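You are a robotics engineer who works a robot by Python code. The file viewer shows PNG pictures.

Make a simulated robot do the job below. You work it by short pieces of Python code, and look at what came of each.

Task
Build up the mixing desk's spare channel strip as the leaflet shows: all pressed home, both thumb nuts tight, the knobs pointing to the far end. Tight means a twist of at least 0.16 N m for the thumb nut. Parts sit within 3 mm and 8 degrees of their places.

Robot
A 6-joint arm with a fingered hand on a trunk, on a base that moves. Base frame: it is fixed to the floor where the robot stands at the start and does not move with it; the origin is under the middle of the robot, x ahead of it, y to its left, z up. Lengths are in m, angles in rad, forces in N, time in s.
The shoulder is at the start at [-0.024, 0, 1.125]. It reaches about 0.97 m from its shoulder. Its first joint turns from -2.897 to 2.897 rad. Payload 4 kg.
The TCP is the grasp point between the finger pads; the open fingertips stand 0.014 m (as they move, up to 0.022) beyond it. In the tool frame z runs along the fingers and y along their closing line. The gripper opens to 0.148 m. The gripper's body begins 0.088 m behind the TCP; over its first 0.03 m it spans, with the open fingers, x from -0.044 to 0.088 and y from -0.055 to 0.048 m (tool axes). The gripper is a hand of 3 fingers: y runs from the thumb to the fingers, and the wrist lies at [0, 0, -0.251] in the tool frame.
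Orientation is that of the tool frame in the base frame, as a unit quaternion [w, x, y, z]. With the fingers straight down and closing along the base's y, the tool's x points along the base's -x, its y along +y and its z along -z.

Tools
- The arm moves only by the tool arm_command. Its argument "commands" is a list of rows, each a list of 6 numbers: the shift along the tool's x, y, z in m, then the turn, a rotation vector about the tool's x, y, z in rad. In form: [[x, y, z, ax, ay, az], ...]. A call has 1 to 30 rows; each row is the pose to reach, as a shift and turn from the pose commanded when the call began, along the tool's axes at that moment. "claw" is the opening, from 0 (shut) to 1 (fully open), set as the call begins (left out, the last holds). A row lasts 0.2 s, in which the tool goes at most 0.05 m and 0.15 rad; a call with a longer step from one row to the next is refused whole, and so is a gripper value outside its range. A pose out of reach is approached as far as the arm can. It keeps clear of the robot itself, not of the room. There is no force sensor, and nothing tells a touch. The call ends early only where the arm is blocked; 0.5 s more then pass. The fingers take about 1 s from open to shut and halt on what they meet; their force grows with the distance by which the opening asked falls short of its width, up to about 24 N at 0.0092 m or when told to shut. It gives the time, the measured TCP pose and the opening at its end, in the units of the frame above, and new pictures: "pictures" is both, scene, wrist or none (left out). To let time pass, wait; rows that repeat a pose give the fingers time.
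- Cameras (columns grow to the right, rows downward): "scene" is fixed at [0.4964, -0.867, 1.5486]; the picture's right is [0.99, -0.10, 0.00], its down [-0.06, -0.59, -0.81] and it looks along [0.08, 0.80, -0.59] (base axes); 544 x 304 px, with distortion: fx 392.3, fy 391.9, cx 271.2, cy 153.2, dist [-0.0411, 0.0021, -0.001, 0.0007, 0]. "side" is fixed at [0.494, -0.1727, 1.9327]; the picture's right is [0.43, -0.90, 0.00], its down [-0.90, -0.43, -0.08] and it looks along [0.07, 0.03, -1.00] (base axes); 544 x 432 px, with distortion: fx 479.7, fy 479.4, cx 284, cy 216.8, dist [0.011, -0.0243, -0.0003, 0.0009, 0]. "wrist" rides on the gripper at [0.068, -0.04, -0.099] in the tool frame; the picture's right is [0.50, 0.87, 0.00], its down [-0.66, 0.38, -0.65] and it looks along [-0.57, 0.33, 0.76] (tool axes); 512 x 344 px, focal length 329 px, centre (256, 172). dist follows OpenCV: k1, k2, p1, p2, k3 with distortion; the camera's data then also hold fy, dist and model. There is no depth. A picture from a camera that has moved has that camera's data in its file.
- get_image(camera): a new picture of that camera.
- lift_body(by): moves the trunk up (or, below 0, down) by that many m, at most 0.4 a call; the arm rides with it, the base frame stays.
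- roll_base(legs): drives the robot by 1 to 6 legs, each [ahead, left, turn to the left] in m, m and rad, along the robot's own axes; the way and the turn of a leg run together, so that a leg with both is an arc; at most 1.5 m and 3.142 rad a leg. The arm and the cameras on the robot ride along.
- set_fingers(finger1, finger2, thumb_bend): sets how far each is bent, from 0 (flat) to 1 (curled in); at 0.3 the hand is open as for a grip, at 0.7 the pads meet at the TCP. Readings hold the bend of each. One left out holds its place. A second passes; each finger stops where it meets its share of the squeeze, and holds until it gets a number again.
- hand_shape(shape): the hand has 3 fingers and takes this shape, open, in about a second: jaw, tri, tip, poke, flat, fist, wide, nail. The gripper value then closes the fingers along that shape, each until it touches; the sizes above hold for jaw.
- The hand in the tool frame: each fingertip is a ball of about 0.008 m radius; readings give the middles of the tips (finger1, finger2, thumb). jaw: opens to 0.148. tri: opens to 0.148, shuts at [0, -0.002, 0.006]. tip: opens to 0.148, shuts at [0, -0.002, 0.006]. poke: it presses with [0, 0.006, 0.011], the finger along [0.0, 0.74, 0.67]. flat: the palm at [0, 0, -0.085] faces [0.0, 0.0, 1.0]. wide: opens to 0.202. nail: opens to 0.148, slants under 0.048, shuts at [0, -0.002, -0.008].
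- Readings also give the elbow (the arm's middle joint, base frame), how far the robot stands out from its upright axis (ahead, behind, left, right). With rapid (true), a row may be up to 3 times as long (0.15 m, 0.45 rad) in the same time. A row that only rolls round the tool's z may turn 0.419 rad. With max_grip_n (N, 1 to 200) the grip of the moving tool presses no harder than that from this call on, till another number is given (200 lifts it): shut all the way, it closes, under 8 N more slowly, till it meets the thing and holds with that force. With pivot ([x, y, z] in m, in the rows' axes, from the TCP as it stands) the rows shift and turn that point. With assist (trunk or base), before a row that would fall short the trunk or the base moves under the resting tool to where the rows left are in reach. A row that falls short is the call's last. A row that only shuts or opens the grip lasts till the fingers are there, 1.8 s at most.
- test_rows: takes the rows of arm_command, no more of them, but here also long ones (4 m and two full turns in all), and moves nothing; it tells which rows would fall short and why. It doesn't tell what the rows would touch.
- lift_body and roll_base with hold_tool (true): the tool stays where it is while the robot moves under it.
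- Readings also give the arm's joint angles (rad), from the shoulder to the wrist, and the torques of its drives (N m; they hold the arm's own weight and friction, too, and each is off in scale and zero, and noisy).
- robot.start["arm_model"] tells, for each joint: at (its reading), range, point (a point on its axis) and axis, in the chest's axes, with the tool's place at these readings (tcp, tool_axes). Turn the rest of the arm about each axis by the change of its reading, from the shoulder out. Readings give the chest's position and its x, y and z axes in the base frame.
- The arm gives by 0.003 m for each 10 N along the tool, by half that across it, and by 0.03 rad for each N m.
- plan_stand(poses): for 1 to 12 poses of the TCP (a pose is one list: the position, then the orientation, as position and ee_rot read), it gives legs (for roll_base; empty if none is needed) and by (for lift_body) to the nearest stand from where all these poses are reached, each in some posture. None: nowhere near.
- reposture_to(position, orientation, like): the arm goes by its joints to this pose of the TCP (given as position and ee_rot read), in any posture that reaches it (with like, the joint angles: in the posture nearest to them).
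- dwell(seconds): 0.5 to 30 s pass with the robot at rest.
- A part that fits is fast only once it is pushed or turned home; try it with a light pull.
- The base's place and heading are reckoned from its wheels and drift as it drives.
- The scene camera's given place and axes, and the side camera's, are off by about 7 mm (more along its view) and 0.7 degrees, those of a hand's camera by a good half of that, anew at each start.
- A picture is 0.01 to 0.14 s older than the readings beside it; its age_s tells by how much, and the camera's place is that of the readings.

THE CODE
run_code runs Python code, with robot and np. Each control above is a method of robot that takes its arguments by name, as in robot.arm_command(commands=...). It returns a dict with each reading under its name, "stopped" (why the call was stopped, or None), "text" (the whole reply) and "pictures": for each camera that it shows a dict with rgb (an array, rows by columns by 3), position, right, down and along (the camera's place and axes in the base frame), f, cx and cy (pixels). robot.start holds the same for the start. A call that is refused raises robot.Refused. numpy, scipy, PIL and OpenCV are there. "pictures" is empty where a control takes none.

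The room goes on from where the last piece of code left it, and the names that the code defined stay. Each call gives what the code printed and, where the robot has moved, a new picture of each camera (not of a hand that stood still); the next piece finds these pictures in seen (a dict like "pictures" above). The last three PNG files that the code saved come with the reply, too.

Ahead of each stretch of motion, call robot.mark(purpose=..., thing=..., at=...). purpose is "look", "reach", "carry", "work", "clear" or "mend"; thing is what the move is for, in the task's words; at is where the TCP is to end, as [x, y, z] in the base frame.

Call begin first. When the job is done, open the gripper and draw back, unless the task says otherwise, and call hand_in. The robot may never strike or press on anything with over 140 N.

Request:
begin()

```text
The code runs in /workdir/runs/start0.
clock: 0.0
position: [0.3052, -0.1613, 1.1405]
ee_rot: [0.001, 0.0, 1.0, -0.001]
width: 0.1481
shape: jaw
bend: [0.3, 0.3, 0.3]
fingertips: [[0.071, 0.04, 0.0058], [-0.0717, 0.0411, 0.0057], [0.0003, -0.0823, 0.0054]]
joint angles: [0.503, -0.12, 0.0, 2.002, 0.07, 1.145, -2.1]
joint torques: [0.38, -8.57, 0.28, -7.08, 0.0, -0.01, 0.04]
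elbow: [0.0177, 0.0067, 1.4978]
trunk travel left (down, up): [-0.275, 0.042]
robot x, y, heading: [0.0, 0.0006, -0.001]
stands out: [0.388, 0.278, 0.343, 0.26]
chest position: [-0.0534, -0.0003, 1.129]
chest axes: [[0.9912, 0.0, -0.1322], [0.0, 1.0, 0.0], [0.1322, 0.0, 0.9912]]
at 0 s; pictures: scene, wrist, side
```

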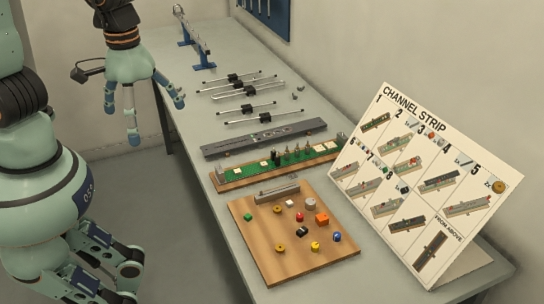

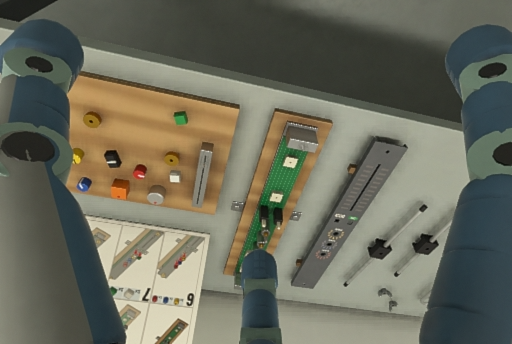

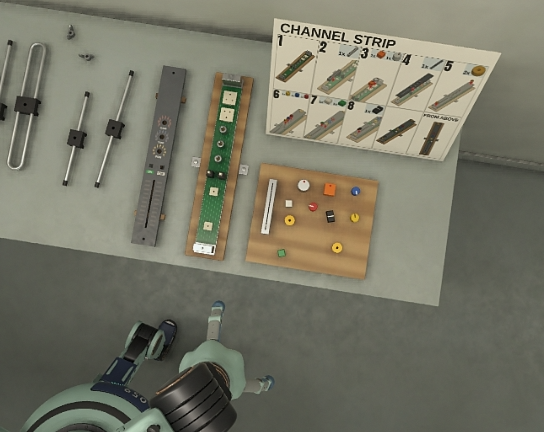

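```python
from PIL import Image
import cv2, json
print(robot.start.keys())
P=robot.start['pictures']
for k,v in P.items():
    print(k,{a:b for a,b in v.items() if a!='rgb'}, v['rgb'].shape)
def crop(img,box,s,name):
    x0,y0,x1,y1=box
    im=Image.fromarray(img[y0:y1,x0:x1]).resize(((x1-x0)*s,(y1-y0)*s),Image.LANCZOS)
    im.save(name)
crop(P['scene']['rgb'],(320,70,544,304),5,'a.png')
crop(P['side']['rgb'],(255,10,510,170),5,'b.png')
crop(P['side']['rgb'],(120,55,390,290),5,'c.png')
print(robot.start['arm_model'])
print(robot.start['text'])
```

```text
dict_keys(['stopped', 'text', 'clock', 'position', 'ee_rot', 'width', 'shape', 'bend', 'fingertips', 'joint angles', 'joint torques', 'elbow', 'trunk travel left (down, up)', 'robot x, y, heading', 'stands out', 'chest position', 'chest axes', 'pictures', 'arm_model'])
scene {'position': array([ 0.4964, -0.867 ,  1.5486]), 'right': array([ 0.9946, -0.1039,  0.    ]), 'down': array([-0.0614, -0.5883, -0.8063]), 'along': array([ 0.0838,  0.802 , -0.5915]), 'f': 392.3, 'cx': 271.2, 'cy': 153.2, 'fy': 391.9, 'dist': array([-0.0411,  0.0021, -0.001 ,  0.0007,  0.    ]), 'model': 'radial', 'age_s': 0.085} (304, 544, 3)
wrist {'position': array([ 0.2364, -0.2003,  1.2393]), 'right': array([-4.997e-01,  8.662e-01,  1.000e-04]), 'down': array([0.6547, 0.3775, 0.6549]), 'along': array([ 0.5672,  0.3273, -0.7557]), 'f': 329.3, 'cx': 256.0, 'cy': 172.0, 'age_s': 0.101} (344, 512, 3)
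side {'position': array([ 0.494 , -0.1727,  1.9327]), 'right': array([ 0.4316, -0.9021,  0.    ]), 'down': array([-0.8992, -0.4302, -0.0792]), 'along': array([ 0.0715,  0.0342, -0.9969]), 'f': 479.7, 'cx': 284.0, 'cy': 216.8, 'fy': 479.4, 'dist': array([ 0.011 , -0.0243, -0.0003,  0.0009,  0.    ]), 'model': 'radial', 'age_s': 0.085} (432, 544, 3)
{'at': [0.50353, -0.1206, 0.0, 2.00154, 0.06999, 1.14511, -2.09928], 'range': [[-2.86234, 2.86234], [-1.46608, 2.05949], [0.0, 0.0], [0.03491, 2.56563], [-2.86234, 2.86234], [-2.00713, 2.00713], [-3.00197, 3.00197]], 'point': [[0.03, 0.0, -0.1675], [0.03, 0.0, 0.0], [0.0182, 0.0065, 0.1115], [0.0236, 0.0035, 0.3763], [0.126, -0.0529, 0.3787], [0.3221, -0.1609, 0.3069], [0.3313, -0.1609, 0.2376]], 'axis': [[0.0, 0.0, -1.0], [0.4825, 0.8759, 0.0], [0.0, 0.0, 0.0], [0.4825, 0.8759, 0.0], [0.8341, -0.4594, -0.3053], [0.5, 0.8635, 0.0665], [0.1322, -0.0002, -0.9912]], 'slides': [False, False, False, False, False, False, False], 'tcp': [0.3552, -0.1609, 0.0585], 'tool_axes': [[-0.9912, 0.0002, -0.1322], [0.0002, 1.0, -0.0002], [0.1322, -0.0002, -0.9912]]}
clock: 0.0
position: [0.3052, -0.1613, 1.1405]
ee_rot: [0.001, 0.0, 1.0, -0.001]
width: 0.1481
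shape: jaw
bend: [0.3, 0.3, 0.3]
fingertips: [[0.071, 0.04, 0.0058], [-0.0717, 0.0411, 0.0057], [0.0003, -0.0823, 0.0054]]
joint angles: [0.503, -0.12, 0.0, 2.002, 0.07, 1.145, -2.1]
joint torques: [0.38, -8.57, 0.28, -7.08, 0.0, -0.01, 0.04]
elbow: [0.0177, 0.0067, 1.4978]
trunk travel left (down, up): [-0.275, 0.042]
robot x, y, heading: [0.0, 0.0006, -0.001]
stands out: [0.388, 0.278, 0.343, 0.26]
chest position: [-0.0534, -0.0003, 1.129]
chest axes: [[0.9912, 0.0, -0.1322], [0.0, 1.0, 0.0], [0.1322, 0.0, 0.9912]]
at 0 s; pictures: a.png, b.png, c.png
```

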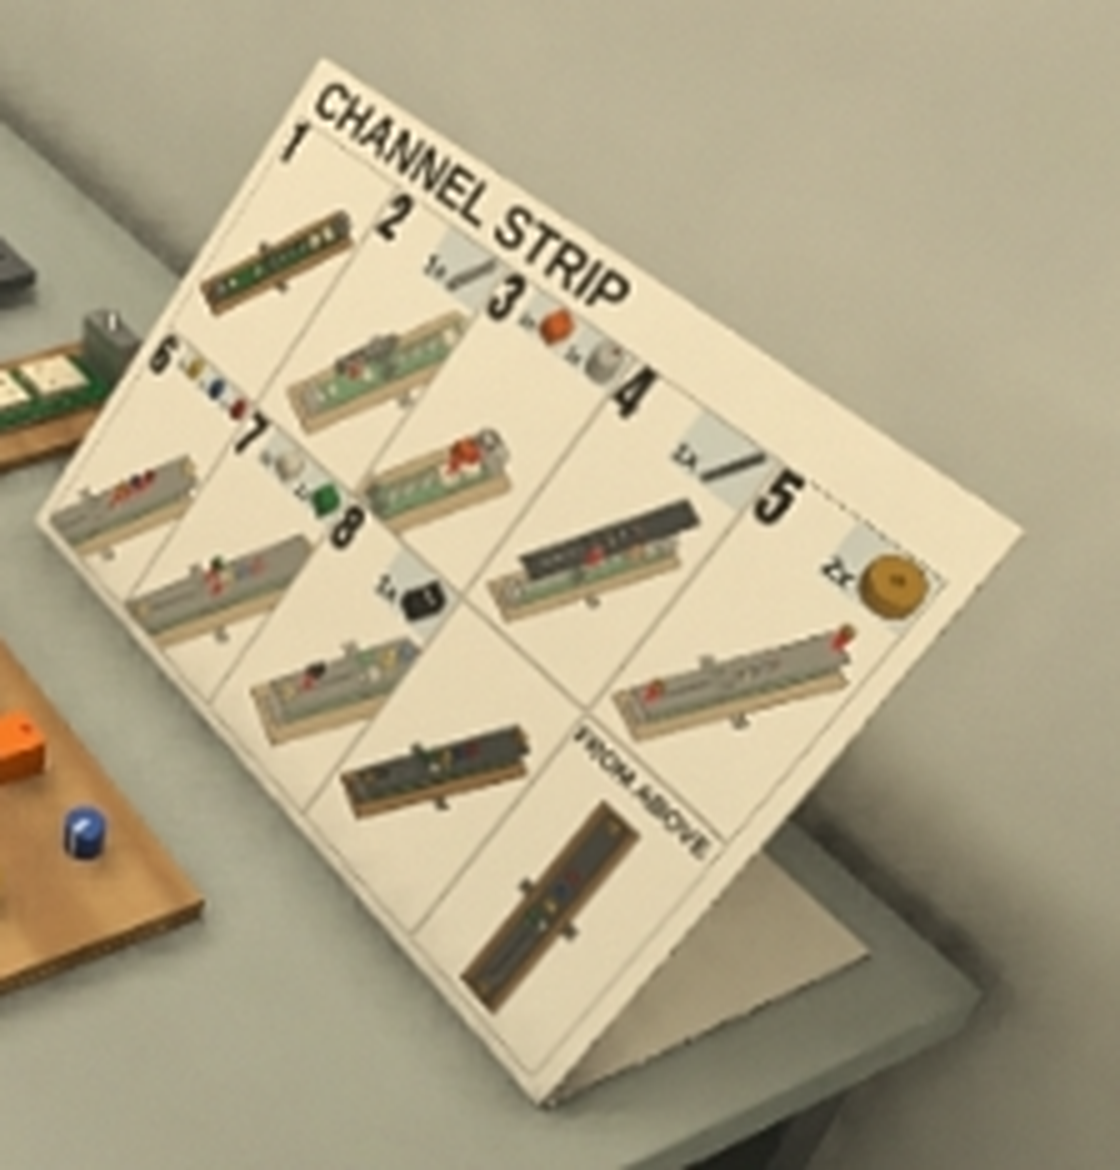

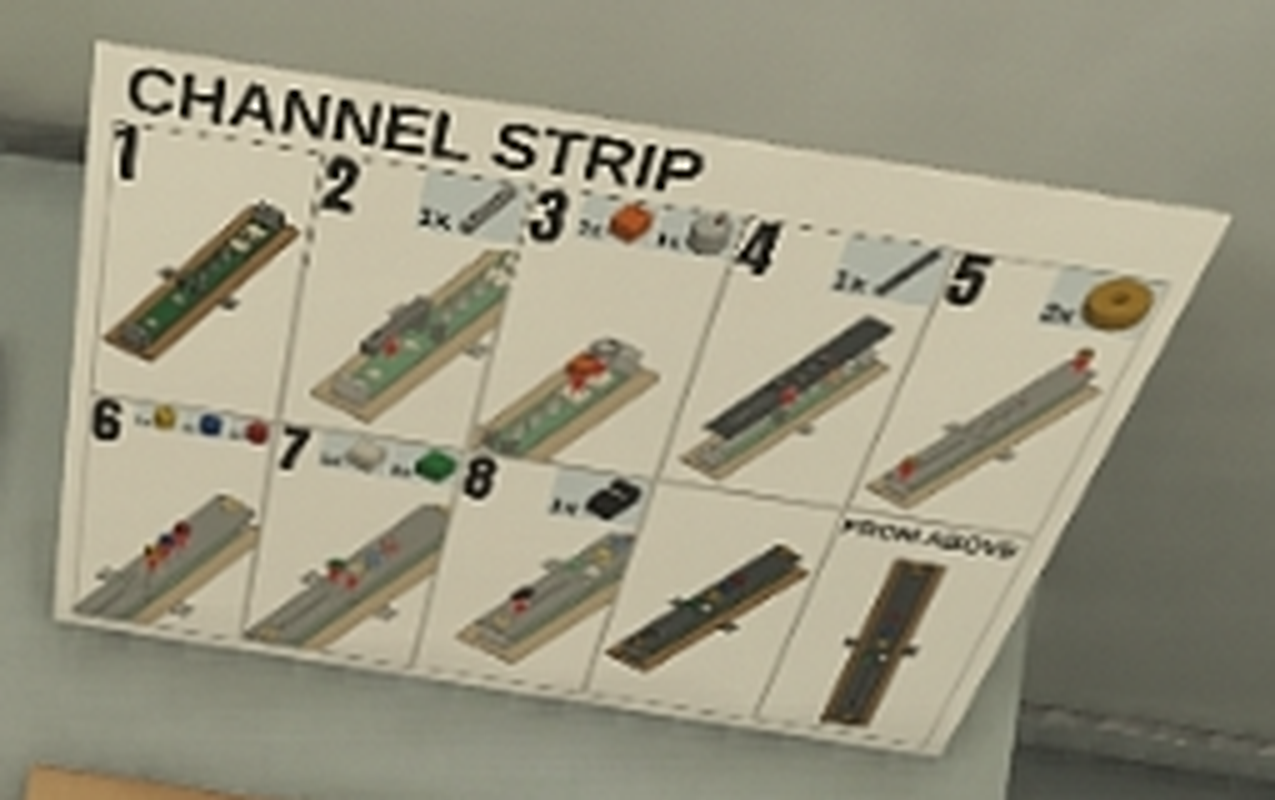

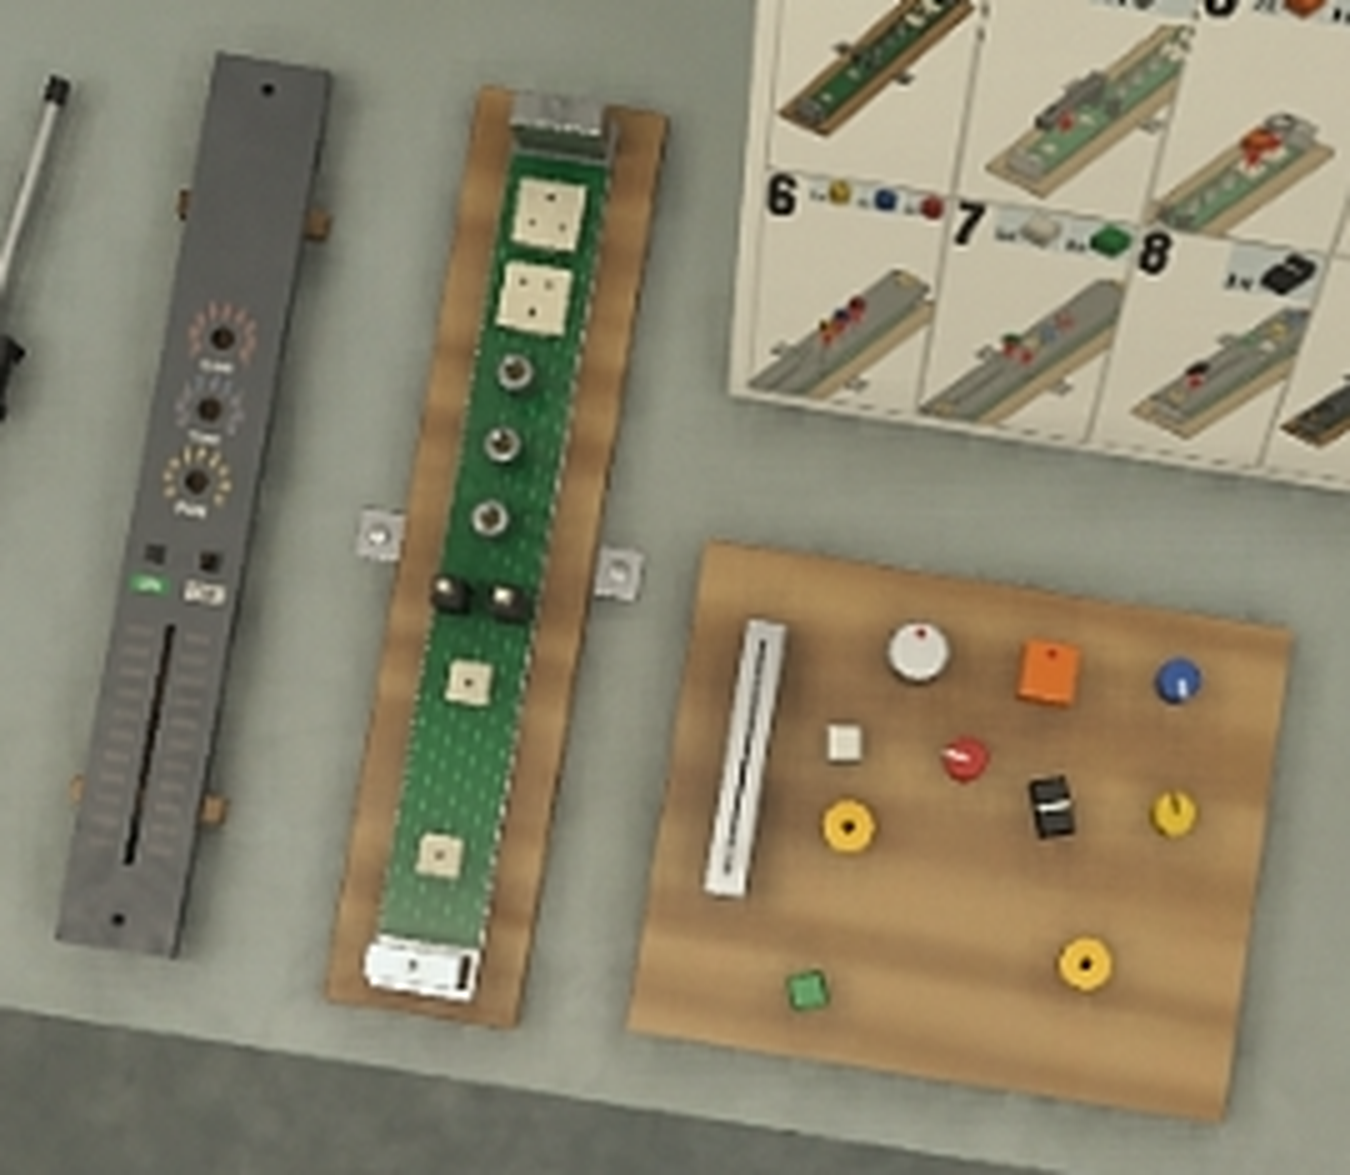

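```python
import time, datetime
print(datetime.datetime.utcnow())
ims={}
for cam in ['side','scene','wrist']:
    L=[]
    for i in range(6):
        r=robot.get_image(camera=cam)
        L.append(r['pictures'][cam]['rgb'].astype(float))
    ims[cam]=L
    print(cam,[np.abs(L[0]-l).mean().round(2) for l in L], r.keys())
print(r['text'])
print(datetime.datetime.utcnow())
```

```text
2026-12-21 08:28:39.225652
side [np.float64(0.0), np.float64(0.8), np.float64(0.8), np.float64(0.8), np.float64(0.8), np.float64(0.8)] dict_keys(['stopped', 'text', 'taken', 'pictures'])
scene [np.float64(0.0), np.float64(0.85), np.float64(0.85), np.float64(0.85), np.float64(0.86), np.float64(0.85)] dict_keys(['stopped', 'text', 'taken', 'pictures'])
wrist [np.float64(0.0), np.float64(5.13), np.float64(6.5), np.float64(5.32), np.float64(1.11), np.float64(6.68)] dict_keys(['stopped', 'text', 'taken', 'pictures'])
taken
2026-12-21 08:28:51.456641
at 0 s; pictures: none, as the robot has not moved
```

```python
avg={k:np.mean(v,0).clip(0,255).astype(np.uint8) for k,v in ims.items()}
print([l.mean().round(1) for l in ims['wrist']])
def crop(img,box,s,name,interp=Image.BICUBIC):
    x0,y0,x1,y1=box
    im=Image.fromarray(np.asarray(img)[y0:y1,x0:x1].astype(np.uint8)).resize(((x1-x0)*s,(y1-y0)*s),interp)
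    im.save(name)
crop(avg['scene'],(195,105,375,295),7,'a.png')
crop(avg['wrist'],(55,70,245,230),7,'b.png')
crop(avg['wrist'],(215,95,425,300),6,'c.png')
```

```text
[np.float64(110.7), np.float64(105.6), np.float64(117.2), np.float64(105.4), np.float64(109.9), np.float64(104.1)]
at 0 s; pictures: a.png, b.png, c.png
```

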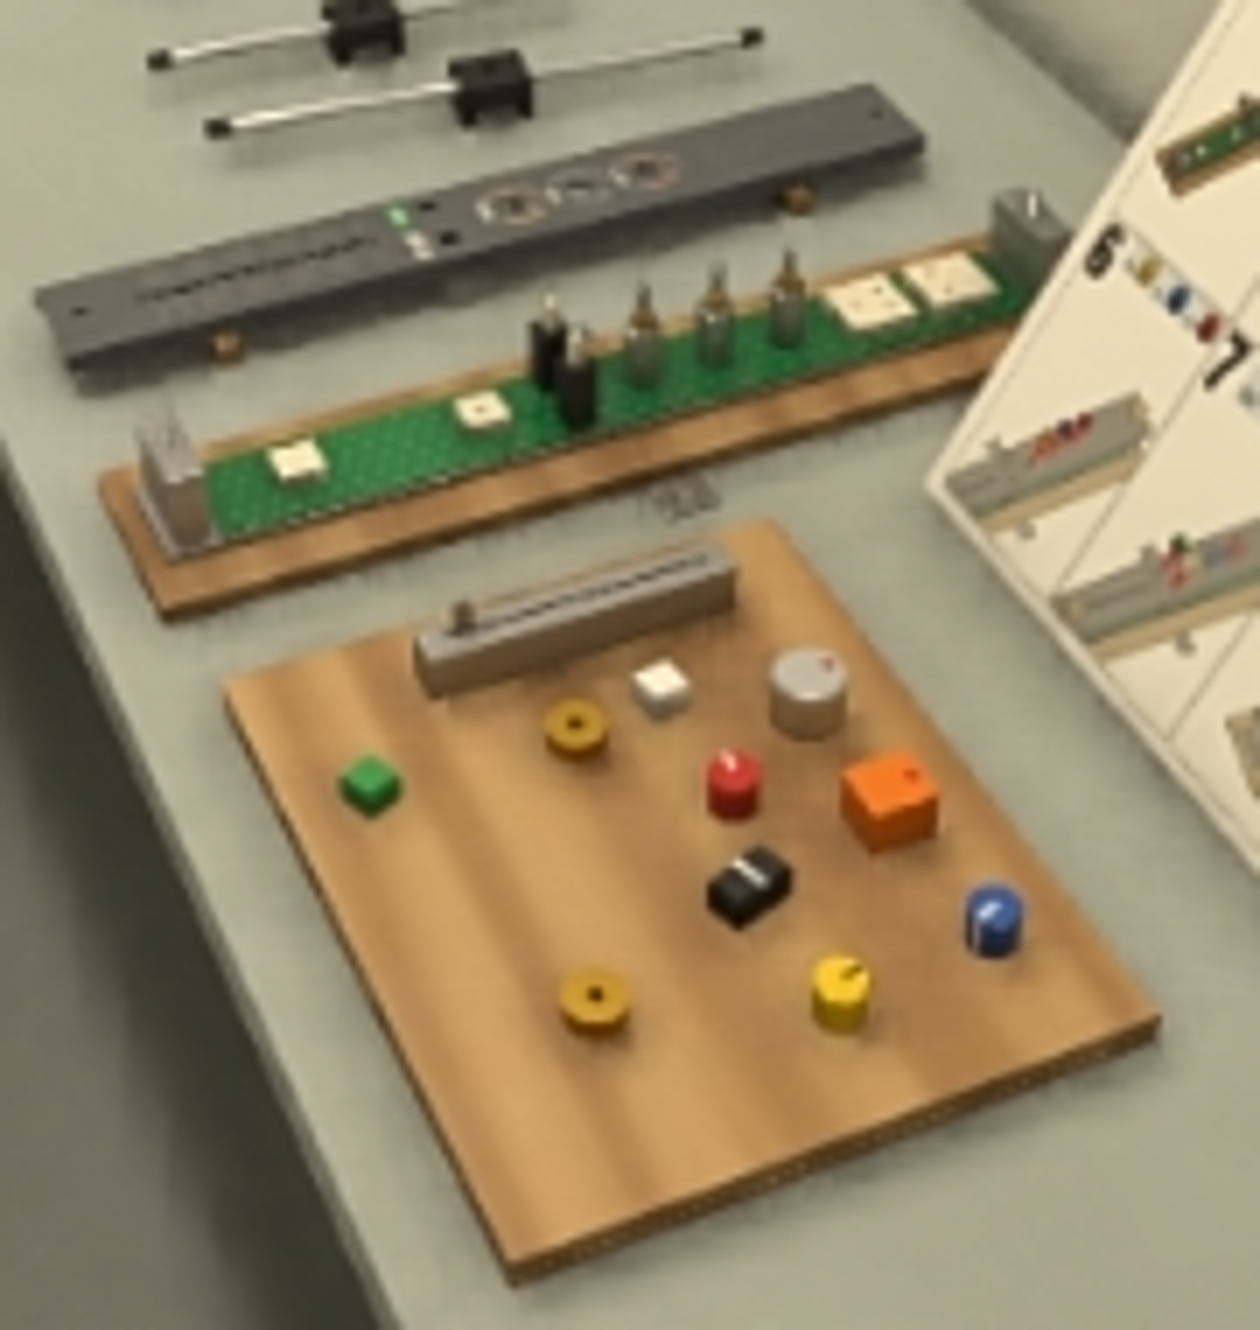

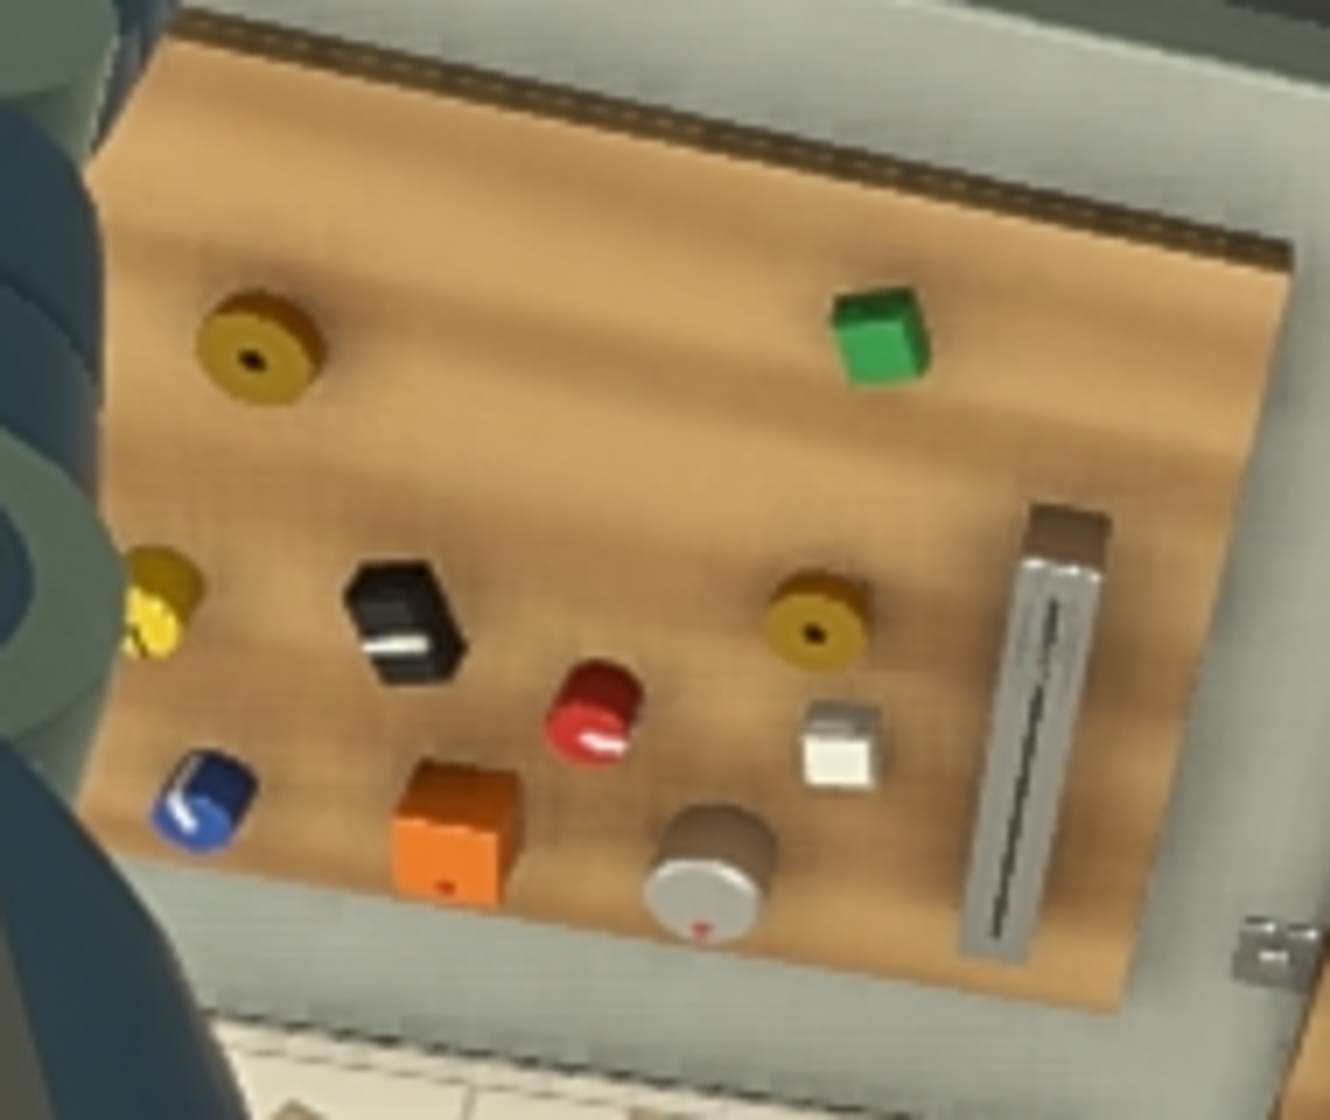

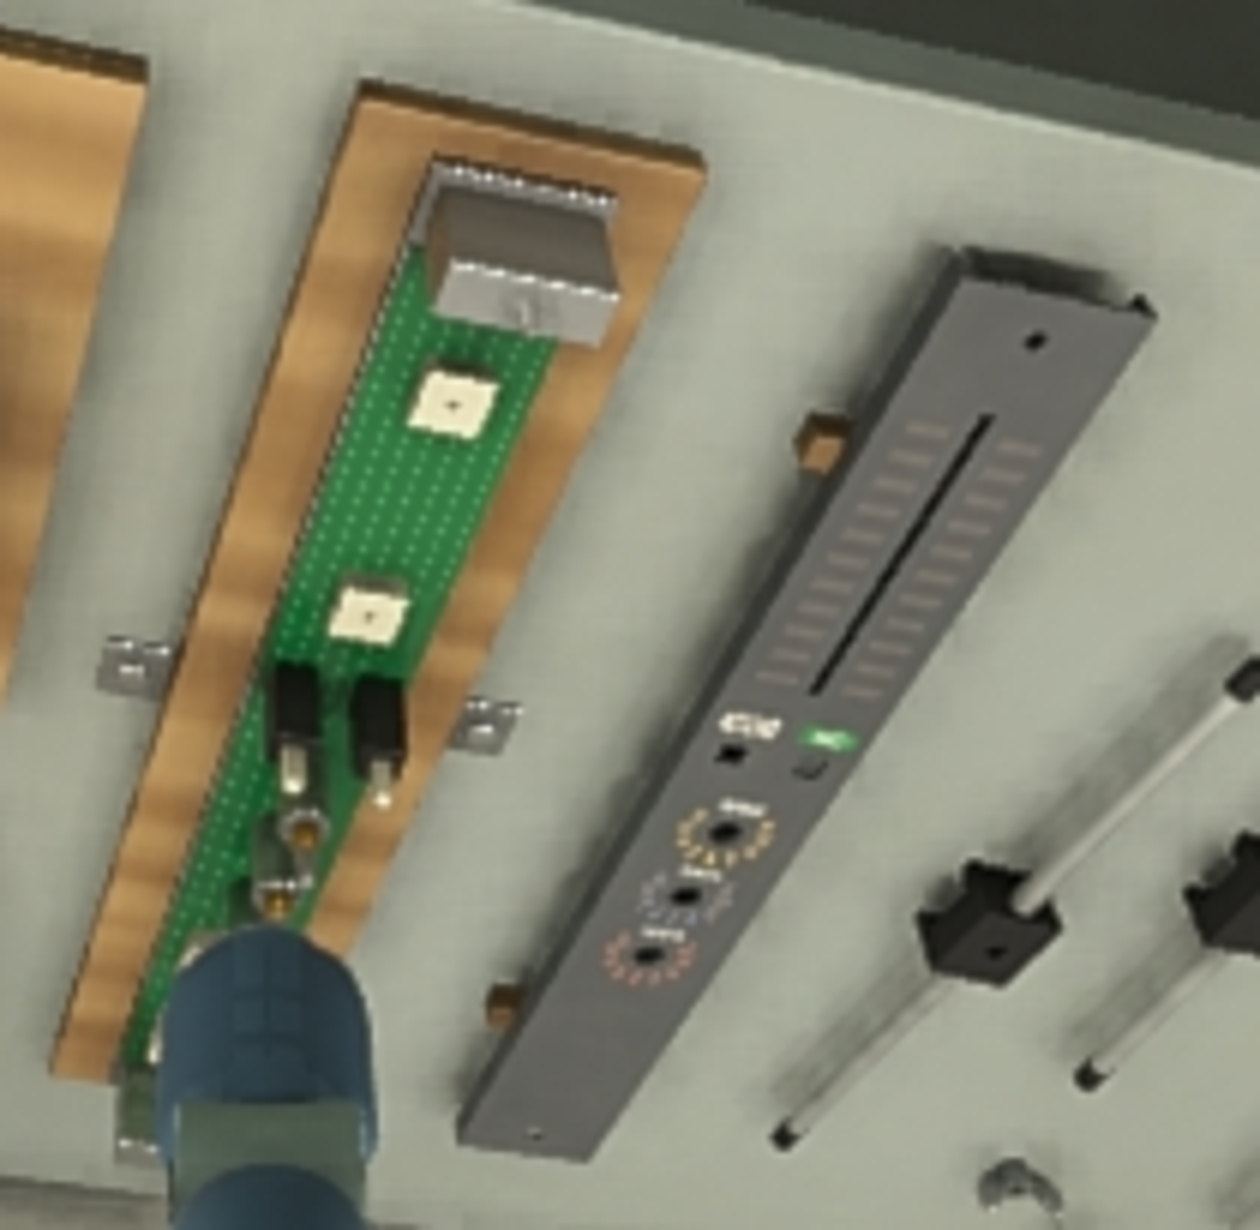

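```python
lib = r'''
import numpy as np, cv2, pickle
from PIL import Image, ImageDraw
from scipy.spatial.transform import Rotation as Rot
from scipy.optimize import least_squares
np.set_printoptions(precision=4,suppress=True,linewidth=160)
def q2R(q): return Rot.from_quat([q[1],q[2],q[3],q[0]]).as_matrix()
def R2q(R):
    q=Rot.from_matrix(R).as_quat(); return [q[3],q[0],q[1],q[2]]
class Cam:
    def __init__(s,p=None):
        if p is None: return
        s.C=np.array(p['position'],float)
        R=np.array([p['right'],p['down'],p['along']],float).T
        u,_,vt=np.linalg.svd(R); s.R=u@vt
        s.fx=p['f']; s.fy=p.get('fy',p['f']); s.cx=p['cx']; s.cy=p['cy']
        s.d=np.array(p.get('dist',np.zeros(5)),float)
    def moved(s,x):
        c=Cam(); c.__dict__=dict(s.__dict__)
        c.C=s.C+s.R@np.array(x[:3]); c.R=s.R@Rot.from_rotvec(x[3:6]).as_matrix(); return c
    def proj(s,X):
        X=np.asarray(X,float); Y=(X-s.C)@s.R
        x=Y[...,0]/Y[...,2]; y=Y[...,1]/Y[...,2]; r2=x*x+y*y
        k1,k2,p1,p2,k3=s.d
        g=1+k1*r2+k2*r2*r2+k3*r2**3
        xd=x*g+2*p1*x*y+p2*(r2+2*x*x); yd=y*g+p1*(r2+2*y*y)+2*p2*x*y
        return np.stack([s.fx*xd+s.cx,s.fy*yd+s.cy],-1)
    def ray(s,uv):
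        uv=np.asarray(uv,float)
        xd=(uv[...,0]-s.cx)/s.fx; yd=(uv[...,1]-s.cy)/s.fy
        x,y=xd.copy(),yd.copy(); k1,k2,p1,p2,k3=s.d
        for i in range(8):
            r2=x*x+y*y; g=1+k1*r2+k2*r2*r2+k3*r2**3
            x,y=(xd-2*p1*x*y-p2*(r2+2*x*x))/g,(yd-p1*(r2+2*y*y)-2*p2*x*y)/g
        d=np.stack([x,y,np.ones_like(x)],-1)@s.R.T
        return d/np.linalg.norm(d,axis=-1,keepdims=True)
    def atz(s,uv,z):
        d=s.ray(uv); t=(z-s.C[2])/d[...,2]
        return s.C+d*np.asarray(t)[...,None]
def tri(obs):
    A=np.zeros((3,3)); b=np.zeros(3)
    for c,uv in obs:
        d=c.ray(uv); M=np.eye(3)-np.outer(d,d); A+=M; b+=M@c.C
    X=np.linalg.solve(A,b)
    return X,[ (c.proj(X)-np.array(uv)).round(2) for c,uv in obs]
def zoom(img,box,s,name=None,marks=(),lines=(),grid=10,gain=1.0,gamma=1.0):
    # continuous pixel coords: pixel i spans i..i+1 (centre i+0.5)
    x0,y0,x1,y1=[int(round(v)) for v in box]
    H,W=img.shape[:2]; x0=max(x0,0); y0=max(y0,0); x1=min(x1,W); y1=min(y1,H)
    a=np.asarray(img,float)[y0:y1,x0:x1]
    a=(255*((a*gain/255).clip(0,1))**gamma)
    a=cv2.resize(a,((x1-x0)*s,(y1-y0)*s),interpolation=cv2.INTER_CUBIC).clip(0,255).astype(np.uint8)
    im=Image.fromarray(a); d=ImageDraw.Draw(im)
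    if grid:
        for x in range(-(-x0//grid)*grid,x1,grid):
            d.line([((x-x0)*s,0),((x-x0)*s,8)],fill=(0,255,255)); d.text(((x-x0)*s+2,8),str(x),fill=(0,255,255))
        for y in range(-(-y0//grid)*grid,y1,grid):
            d.line([(0,(y-y0)*s),(8,(y-y0)*s)],fill=(0,255,255)); d.text((10,(y-y0)*s-4),str(y),fill=(0,255,255))
    for m in marks:
        u,v=(m[0]-x0)*s,(m[1]-y0)*s; col=(255,0,255)
        d.line([(u-6,v),(u-2,v)],fill=col); d.line([(u+2,v),(u+6,v)],fill=col); d.line([(u,v-6),(u,v-2)],fill=col); d.line([(u,v+2),(u,v+6)],fill=col)
        if len(m)>2: d.text((u+6,v+4),str(m[2]),fill=col)
    for l in lines:
        col=(255,0,255)
        if isinstance(l,tuple): l,col=l
        d.line([((p[0]-x0)*s,(p[1]-y0)*s) for p in l],fill=col)
    if name: im.save(name)
    return im
'''
open('/workdir/lib.py','w').write(lib)
exec(lib)
c0={k:Cam(P[k]) for k in P}
# from the enlarged crops
def sd(u,v): return (120+u/5,55+v/5)
def sc(u,v): return (195+u/7,105+v/7)
def w1(u,v): return (55+u/7,70+v/7)
def w2(u,v): return (215+u/6,95+v/6)
pts={
'nutA':dict(side=sd(848,826),scene=sc(575,723),wrist=w1(815,633)),
'nutB':dict(side=sd(1085,964),scene=sc(596,994),wrist=w1(252,359)),
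'candot':dict(side=sd(921,633),scene=sc(828,664),wrist=w1(702,931)),
'ordot':dict(side=sd(1052,654),scene=sc(911,775),wrist=w1(446,887)),
'white':dict(side=sd(844,744),scene=sc(661,679),wrist=w1(839,764)),
'green':dict(side=sd(808,992),scene=sc(371,776),wrist=w1(881,353)),
'sockN':dict(side=sd(439,855),scene=sc(297,458),wrist=w2(453,404)),
'sockF':dict(side=sd(468,682),scene=sc(482,409),wrist=w2(369,616)),
'fpN':dict(side=sd(118,919),scene=sc(80,312),wrist=w2(1036,341)),
'fpF':dict(side=sd(267,90),scene=sc(877,114),wrist=w2(535,1134)),
'fpY':dict(side=sd(196,482),scene=sc(514,205),wrist=w2(725,832)),
'fpR':dict(side=sd(223,338),scene=sc(643,171),wrist=w2(648,955)),
'trayNL':dict(side=sd(628,1029),scene=sc(224,686),wrist=w1(1291,270)),
'trayFL':dict(side=sd(707,541),scene=sc(769,518),wrist=w1(1118,1010)),
'trayNR':dict(side=sd(1225,1120),scene=sc(513,1268)),
'trayFR':dict(side=sd(1294,629),scene=sc(1160,1016)),
'baseNL':dict(side=sd(328,997),scene=sc(98,480),wrist=w2(708,170)),
'baseNR':dict(side=sd(516,1027),scene=sc(168,607),wrist=w2(359,97)),
}
for n,o in pts.items():
    X,r=tri([(c0[k],o[k]) for k in o]); print(n,X,r)
```

```text
nutA [ 0.5782 -0.152   0.8448] [array([ 2.14, -2.7 ]), array([-3.18,  0.6 ]), array([0.95, 0.98])]
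nutB [ 0.5693 -0.2755  0.8425] [array([ 2.22, -3.28]), array([-4.13,  0.56]), array([0.68, 0.81])]
candot [ 0.6713 -0.144   0.8557] [array([ 2.16, -2.91]), array([-3.53,  1.13]), array([0.66, 1.48])]
ordot [ 0.689  -0.2016  0.8542] [array([ 2.23, -3.15]), array([-4.02,  1.26]), array([0.5 , 1.54])]
white [ 0.6116 -0.1339  0.846 ] [array([ 2.11, -2.95]), array([-3.37,  0.73]), array([0.65, 0.98])]
green [ 0.5031 -0.1672  0.8429] [array([ 1.96, -3.18]), array([-3.21,  0.05]), array([ 0.48, -0.15])]
sockN [0.4854 0.0081 0.8491] [array([ 2.5 , -2.24]), array([-2.06,  0.28]), array([2.11, 0.65])]
sockF [0.5621 0.0312 0.8492] [array([ 2.52, -2.32]), array([-2.28,  0.61]), array([1.87, 1.1 ])]
fpN [0.3963 0.1268 0.8446] [array([ 2.69, -2.07]), array([-1.17,  0.11]), array([3.36, 0.01])]
fpF [0.7711 0.2388 0.8468] [array([ 2.46, -2.45]), array([-2.22,  1.88]), array([1.91, 2.62])]
fpY [0.5914 0.185  0.8458] [array([ 2.72, -2.17]), array([-1.82,  0.98]), array([2.53, 1.66])]
fpR [0.6553 0.2035 0.8475] [array([ 2.41, -1.58]), array([-1.4 ,  1.17]), array([2.44, 1.94])]
trayNL [ 0.4518 -0.1009  0.8297] [array([ 2.2 , -2.82]), array([-2.65, -0.07]), array([ 1.23, -0.16])]
trayFL [ 0.6701 -0.0357  0.8345] [array([ 2.09, -2.57]), array([-2.97,  1.22]), array([0.95, 1.71])]
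trayNR [ 0.5335 -0.3642  0.8251] [array([ 1.83, -3.51]), array([-4.23,  0.31])]
trayFR [ 0.7527 -0.2982  0.8352] [array([ 2.63, -3.69]), array([-4.51,  0.51])]
baseNL [0.4042 0.0293 0.8292] [array([ 2.11, -2.19]), array([-1.49, -0.26]), array([ 1.82, -0.73])]
baseNR [ 0.4306 -0.0546  0.8299] [array([ 2.38, -2.78]), array([-2.59,  0.07]), array([1.66, 0.23])]
at 0 s; pictures: none, as the robot has not moved
```

```python
s=c0['side']
print('table edge',s.atz((0,238),0.82),s.atz((438,305),0.82), s.atz((460,150),0.82))
print('leaflet bottom',tri([(s,(266.2,134)),(c0['scene'],(327,174))]),tri([(s,(443.5,160.8)),(c0['scene'],(428.5,291))]))
print('leaflet top',tri([(s,(274.2,18.2)),(c0['scene'],(384.4,81.6))]),tri([(s,(501,53)),(c0['scene'],(524.8,176))]))
print('studs',tri([(s,sd(412,965)),(c0['scene'],sc(168,425))]),tri([(s,sd(559,104)),(c0['scene'],sc(1033,205))]))
def Rdown(yaw):
    # yaw: direction of tool +y is base y rotated by yaw
    return Rot.from_euler('z',yaw).as_matrix()@np.diag([-1.,1,-1])
th=np.radians(16.7)
poses=[[0.80,0.10,0.88],[0.43,-0.005,0.88],[0.70,-0.26,0.85],[0.59,0.19,0.85],[0.79,0.10,0.97],[0.50,-0.167,0.85]]
r=robot.plan_stand(poses=[p+R2q(Rdown(th)) for p in poses])
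print(r['text'])
zoom(avg['scene'],(0,0,260,304),4,'a.png',grid=20)
zoom(avg['side'],(0,230,300,432),4,'b.png',grid=20)
```

```text
table edge [0.2447 0.4386 0.82  ] [ 0.543 -0.54   0.82 ] [ 0.8941 -0.4393  0.82  ]
leaflet bottom (array([ 0.7383, -0.0147,  0.8327]), [array([ 1.91, -3.1 ]), array([-2.93,  0.39])]) (array([ 0.8636, -0.4166,  0.8295]), [array([ 3.69, -4.19]), array([-6.15,  0.62])])
leaflet top (array([0.8785, 0.0266, 1.0962]), [array([ 2.25, -3.4 ]), array([-2.71,  0.73])]) (array([ 1.0018, -0.3734,  1.0941]), [array([ 5.44, -4.9 ]), array([-6.97,  1.64])])
studs (array([ 0.4361, -0.0051,  0.8813]), [array([ 1.1, -2.3]), array([-2.02,  0.06])]) (array([0.811 , 0.105 , 0.8858]), [array([ 1.48, -2.44]), array([-2.05,  0.36])])
legs: [[0.3, -0.15, 0.0]]
by: -0.2
at 0 s; pictures: scene, wrist, side, a.png, b.png
```

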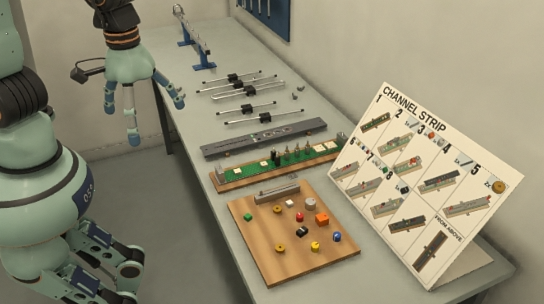

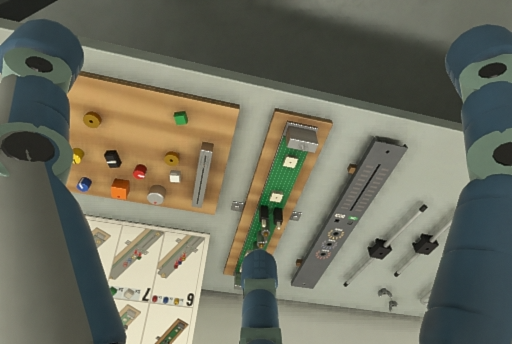

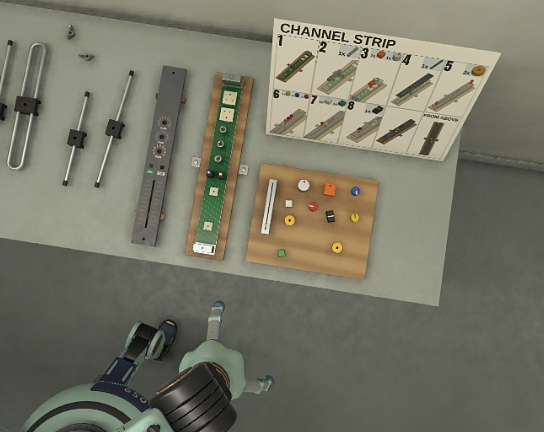

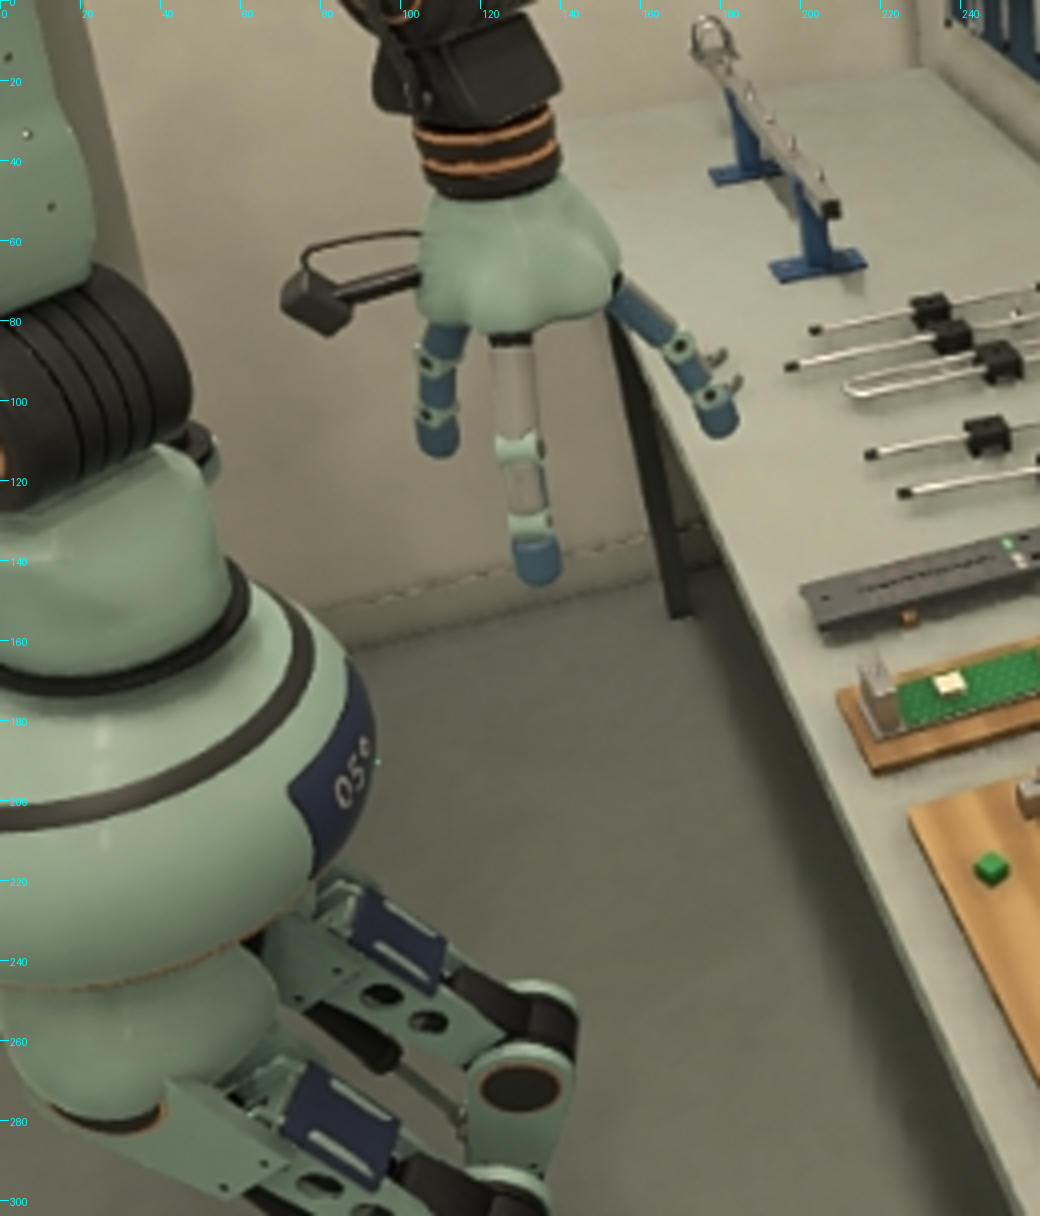

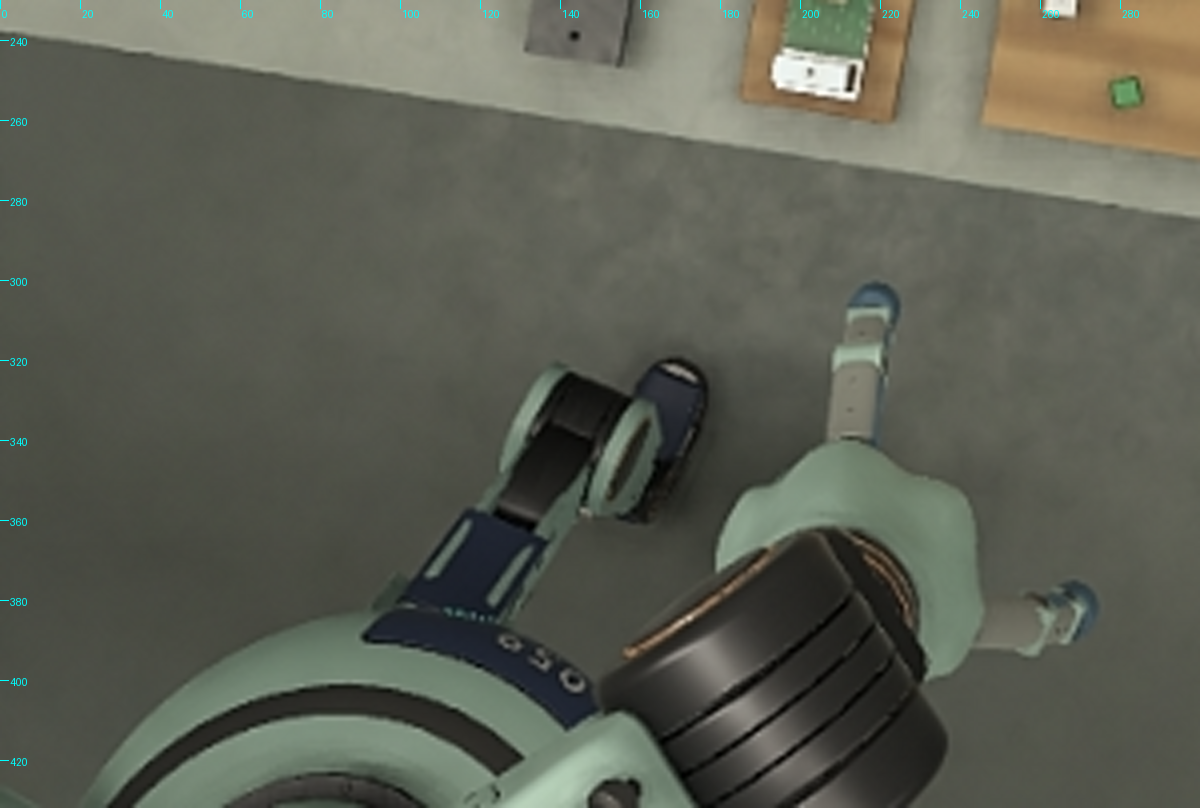

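```python
print('label',tri([(s,(135.5,394.5)),(c0['scene'],(88.5,192.5))]))
print('knee',tri([(s,(158,344)),(c0['scene'],(130,272))]))
for uv in [(40,406),(60,392),(80,385),(100,382),(120,385),(140,394)]:
    print(uv,s.atz(uv,0.80),s.atz(uv,0.85))
st=robot.start
def rows_to(p,R,p0,R0):
    return list(R0.T@(np.array(p)-p0))+list(Rot.from_matrix(R0.T@R).as_rotvec())
p0=np.array(st['position']);R0=q2R(st['ee_rot'])
for p in [[0.60,0.08,0.89],[0.65,0.09,0.89],[0.70,0.10,0.89],[0.75,0.10,0.89],[0.81,0.105,0.89]]:
    r=robot.test_rows(commands=[rows_to(p,Rdown(th),p0,R0)])
    print(p,r['text'])
for pp in [[0.70,0.1,0.89],[0.75,0.1,0.89],[0.81,0.105,0.89],[0.81,0.105,0.97]]:
    print(pp,robot.plan_stand(poses=[pp+R2q(Rdown(th))])['text'])
```

```text
label (array([ 0.067 , -0.0045,  0.815 ]), [array([ 0.55, -1.57]), array([-1.32, -0.09])])
knee (array([0.0669, 0.0711, 0.3562]), [array([ 0.85, -2.13]), array([-2.01,  0.03])])
(40, 406) [-0.0609  0.184   0.8   ] [-0.0364  0.1682  0.85  ]
(60, 392) [-0.0129  0.1569  0.8   ] [0.0095 0.1423 0.85  ]
(80, 385) [0.0212 0.1225 0.8   ] [0.0421 0.1095 0.85  ]
(100, 382) [0.0472 0.084  0.8   ] [0.0669 0.0726 0.85  ]
(120, 385) [0.0612 0.0393 0.8   ] [0.0803 0.0299 0.85  ]
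(140, 394) [ 0.0631 -0.0115  0.8   ] [ 0.0821 -0.0186  0.85  ]
[0.6, 0.08, 0.89] every row is in reach
fingertips at the last pose, as now bent (base frame): [[0.52, 0.1, 0.884], [0.656, 0.14, 0.884], [0.624, 0.002, 0.884]]
[0.65, 0.09, 0.89] every row is in reach
fingertips at the last pose, as now bent (base frame): [[0.57, 0.11, 0.884], [0.706, 0.15, 0.884], [0.674, 0.012, 0.883]]
[0.7, 0.1, 0.89] would fall short: row 1 (row 1: the arm is stretched; short by 0.009 m and 0.0 rad; no clear posture reaches the last pose from here; it does with the base 0.1 m ahead and 0.0 to the left; it does with the tool turned by [0.07, -0.244, 0.0] rad about the base axes; with assist the robot looks for a place from which the rows are in reach)
fingertips at the last pose, as now bent (base frame): [[0.62, 0.12, 0.884], [0.756, 0.16, 0.884], [0.724, 0.022, 0.883]]
[0.75, 0.1, 0.89] would fall short: row 1 (row 1: the arm is stretched; short by 0.07 m and 0.035 rad; no clear posture reaches the last pose from here; it does with the base 0.2 m ahead and 0.0 to the left; it does with the tool turned by [0.157, -0.506, 0.0] rad about the base axes; with assist the robot looks for a place from which the rows are in reach)
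fingertips at the last pose, as now bent (base frame): [[0.67, 0.12, 0.884], [0.806, 0.16, 0.883], [0.774, 0.022, 0.883]]
[0.81, 0.105, 0.89] would fall short: row 1 (row 1: the arm is stretched; short by 0.142 m and 0.07 rad; no clear posture reaches the last pose from here; it does with the base 0.2 m ahead and 0.0 to the left; with assist the robot looks for a place from which the rows are in reach)
fingertips at the last pose, as now bent (base frame): [[0.73, 0.125, 0.884], [0.866, 0.165, 0.883], [0.834, 0.027, 0.883]]
[0.7, 0.1, 0.89] legs: [[0.15, 0.075, 0.0]]
by: 0.0
[0.75, 0.1, 0.89] legs: [[0.225, 0.0, 0.0]]
by: 0.0
[0.81, 0.105, 0.89] legs: [[0.3, -0.075, 0.0]]
by: 0.0
[0.81, 0.105, 0.97] legs: [[0.3, -0.075, 0.0]]
by: 0.0
at 0 s; pictures: scene, wrist, side
```

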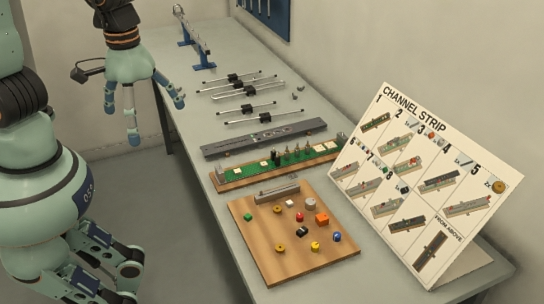

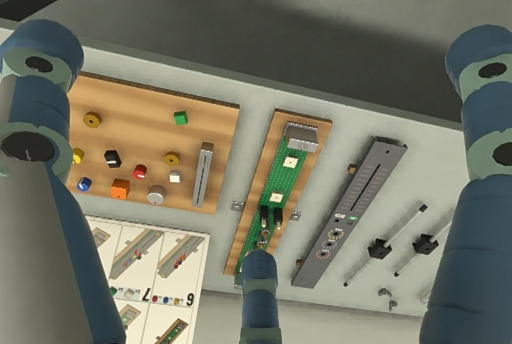

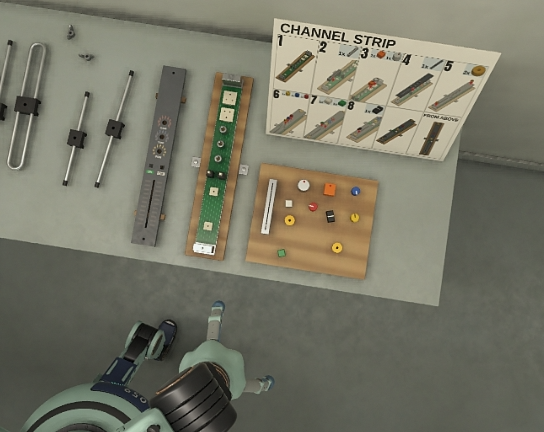

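```python
fad,_=tri([(s,sd(747,757)),(c0['scene'],sc(577,602)),(c0['wrist'],w1(1030,765))]); print(fad,_)
import os
os.makedirs('/workdir/log',exist_ok=True)
LOG=[]
def snap(tag,r,cams=('wrist',),n=2):
    e=dict(tag=tag,read={k:v for k,v in r.items() if k not in('pictures','text')},pics={})
    for cam in cams:
        L=[robot.get_image(camera=cam)['pictures'][cam] for i in range(n)]
        p=dict(L[-1]); p['rgb']=np.mean([l['rgb'].astype(np.float32) for l in L],0)
        e['pics'][cam]=p
    LOG.append(e); pickle.dump(e,open('/workdir/log/%03d.pkl'%(len(LOG)-1),'wb'))
    return len(LOG)-1
snap('start',robot.start,('wrist','side','scene'),6)
robot.mark(purpose='reach',thing='fader',at=[float(fad[0]),float(fad[1]),0.85])
r=robot.roll_base(legs=[[0.18,0,0]])
print(r['text'])
snap('rolled',r,('wrist','side','scene'),4)
print(LOG[-1]['pics']['wrist']['position'],LOG[-1]['pics']['wrist']['along'])
```

```text
[ 0.5854 -0.0967  0.8523] [array([ 1.74, -2.54]), array([-3.02,  1.01]), array([0.67, 1.63])]
clock: 1.9
position: [0.4876, -0.1597, 1.14]
ee_rot: [0.0, -0.002, 1.0, 0.0]
width: 0.1481
shape: jaw
bend: [0.3, 0.3, 0.3]
fingertips: [[0.071, 0.04, 0.0058], [-0.0717, 0.0411, 0.0057], [0.0003, -0.0823, 0.0054]]
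joint angles: [0.504, -0.12, 0.0, 2.002, 0.07, 1.145, -2.1]
joint torques: [0.36, -8.54, 0.13, -6.57, -0.1, -0.01, 0.07]
elbow: [0.1993, 0.0034, 1.4989]
trunk travel left (down, up): [-0.275, 0.042]
robot x, y, heading: [0.182, 0.0045, 0.005]
stands out: [0.389, 0.277, 0.343, 0.26]
chest position: [0.1268, -0.0002, 1.1296]
chest axes: [[0.9911, 0.0046, -0.1327], [-0.0047, 1.0, 0.0], [0.1327, 0.0006, 0.9912]]
[ 0.4183 -0.1997  1.2394] [ 0.565   0.3295 -0.7564]
at 2 s; pictures: scene, wrist, side
```

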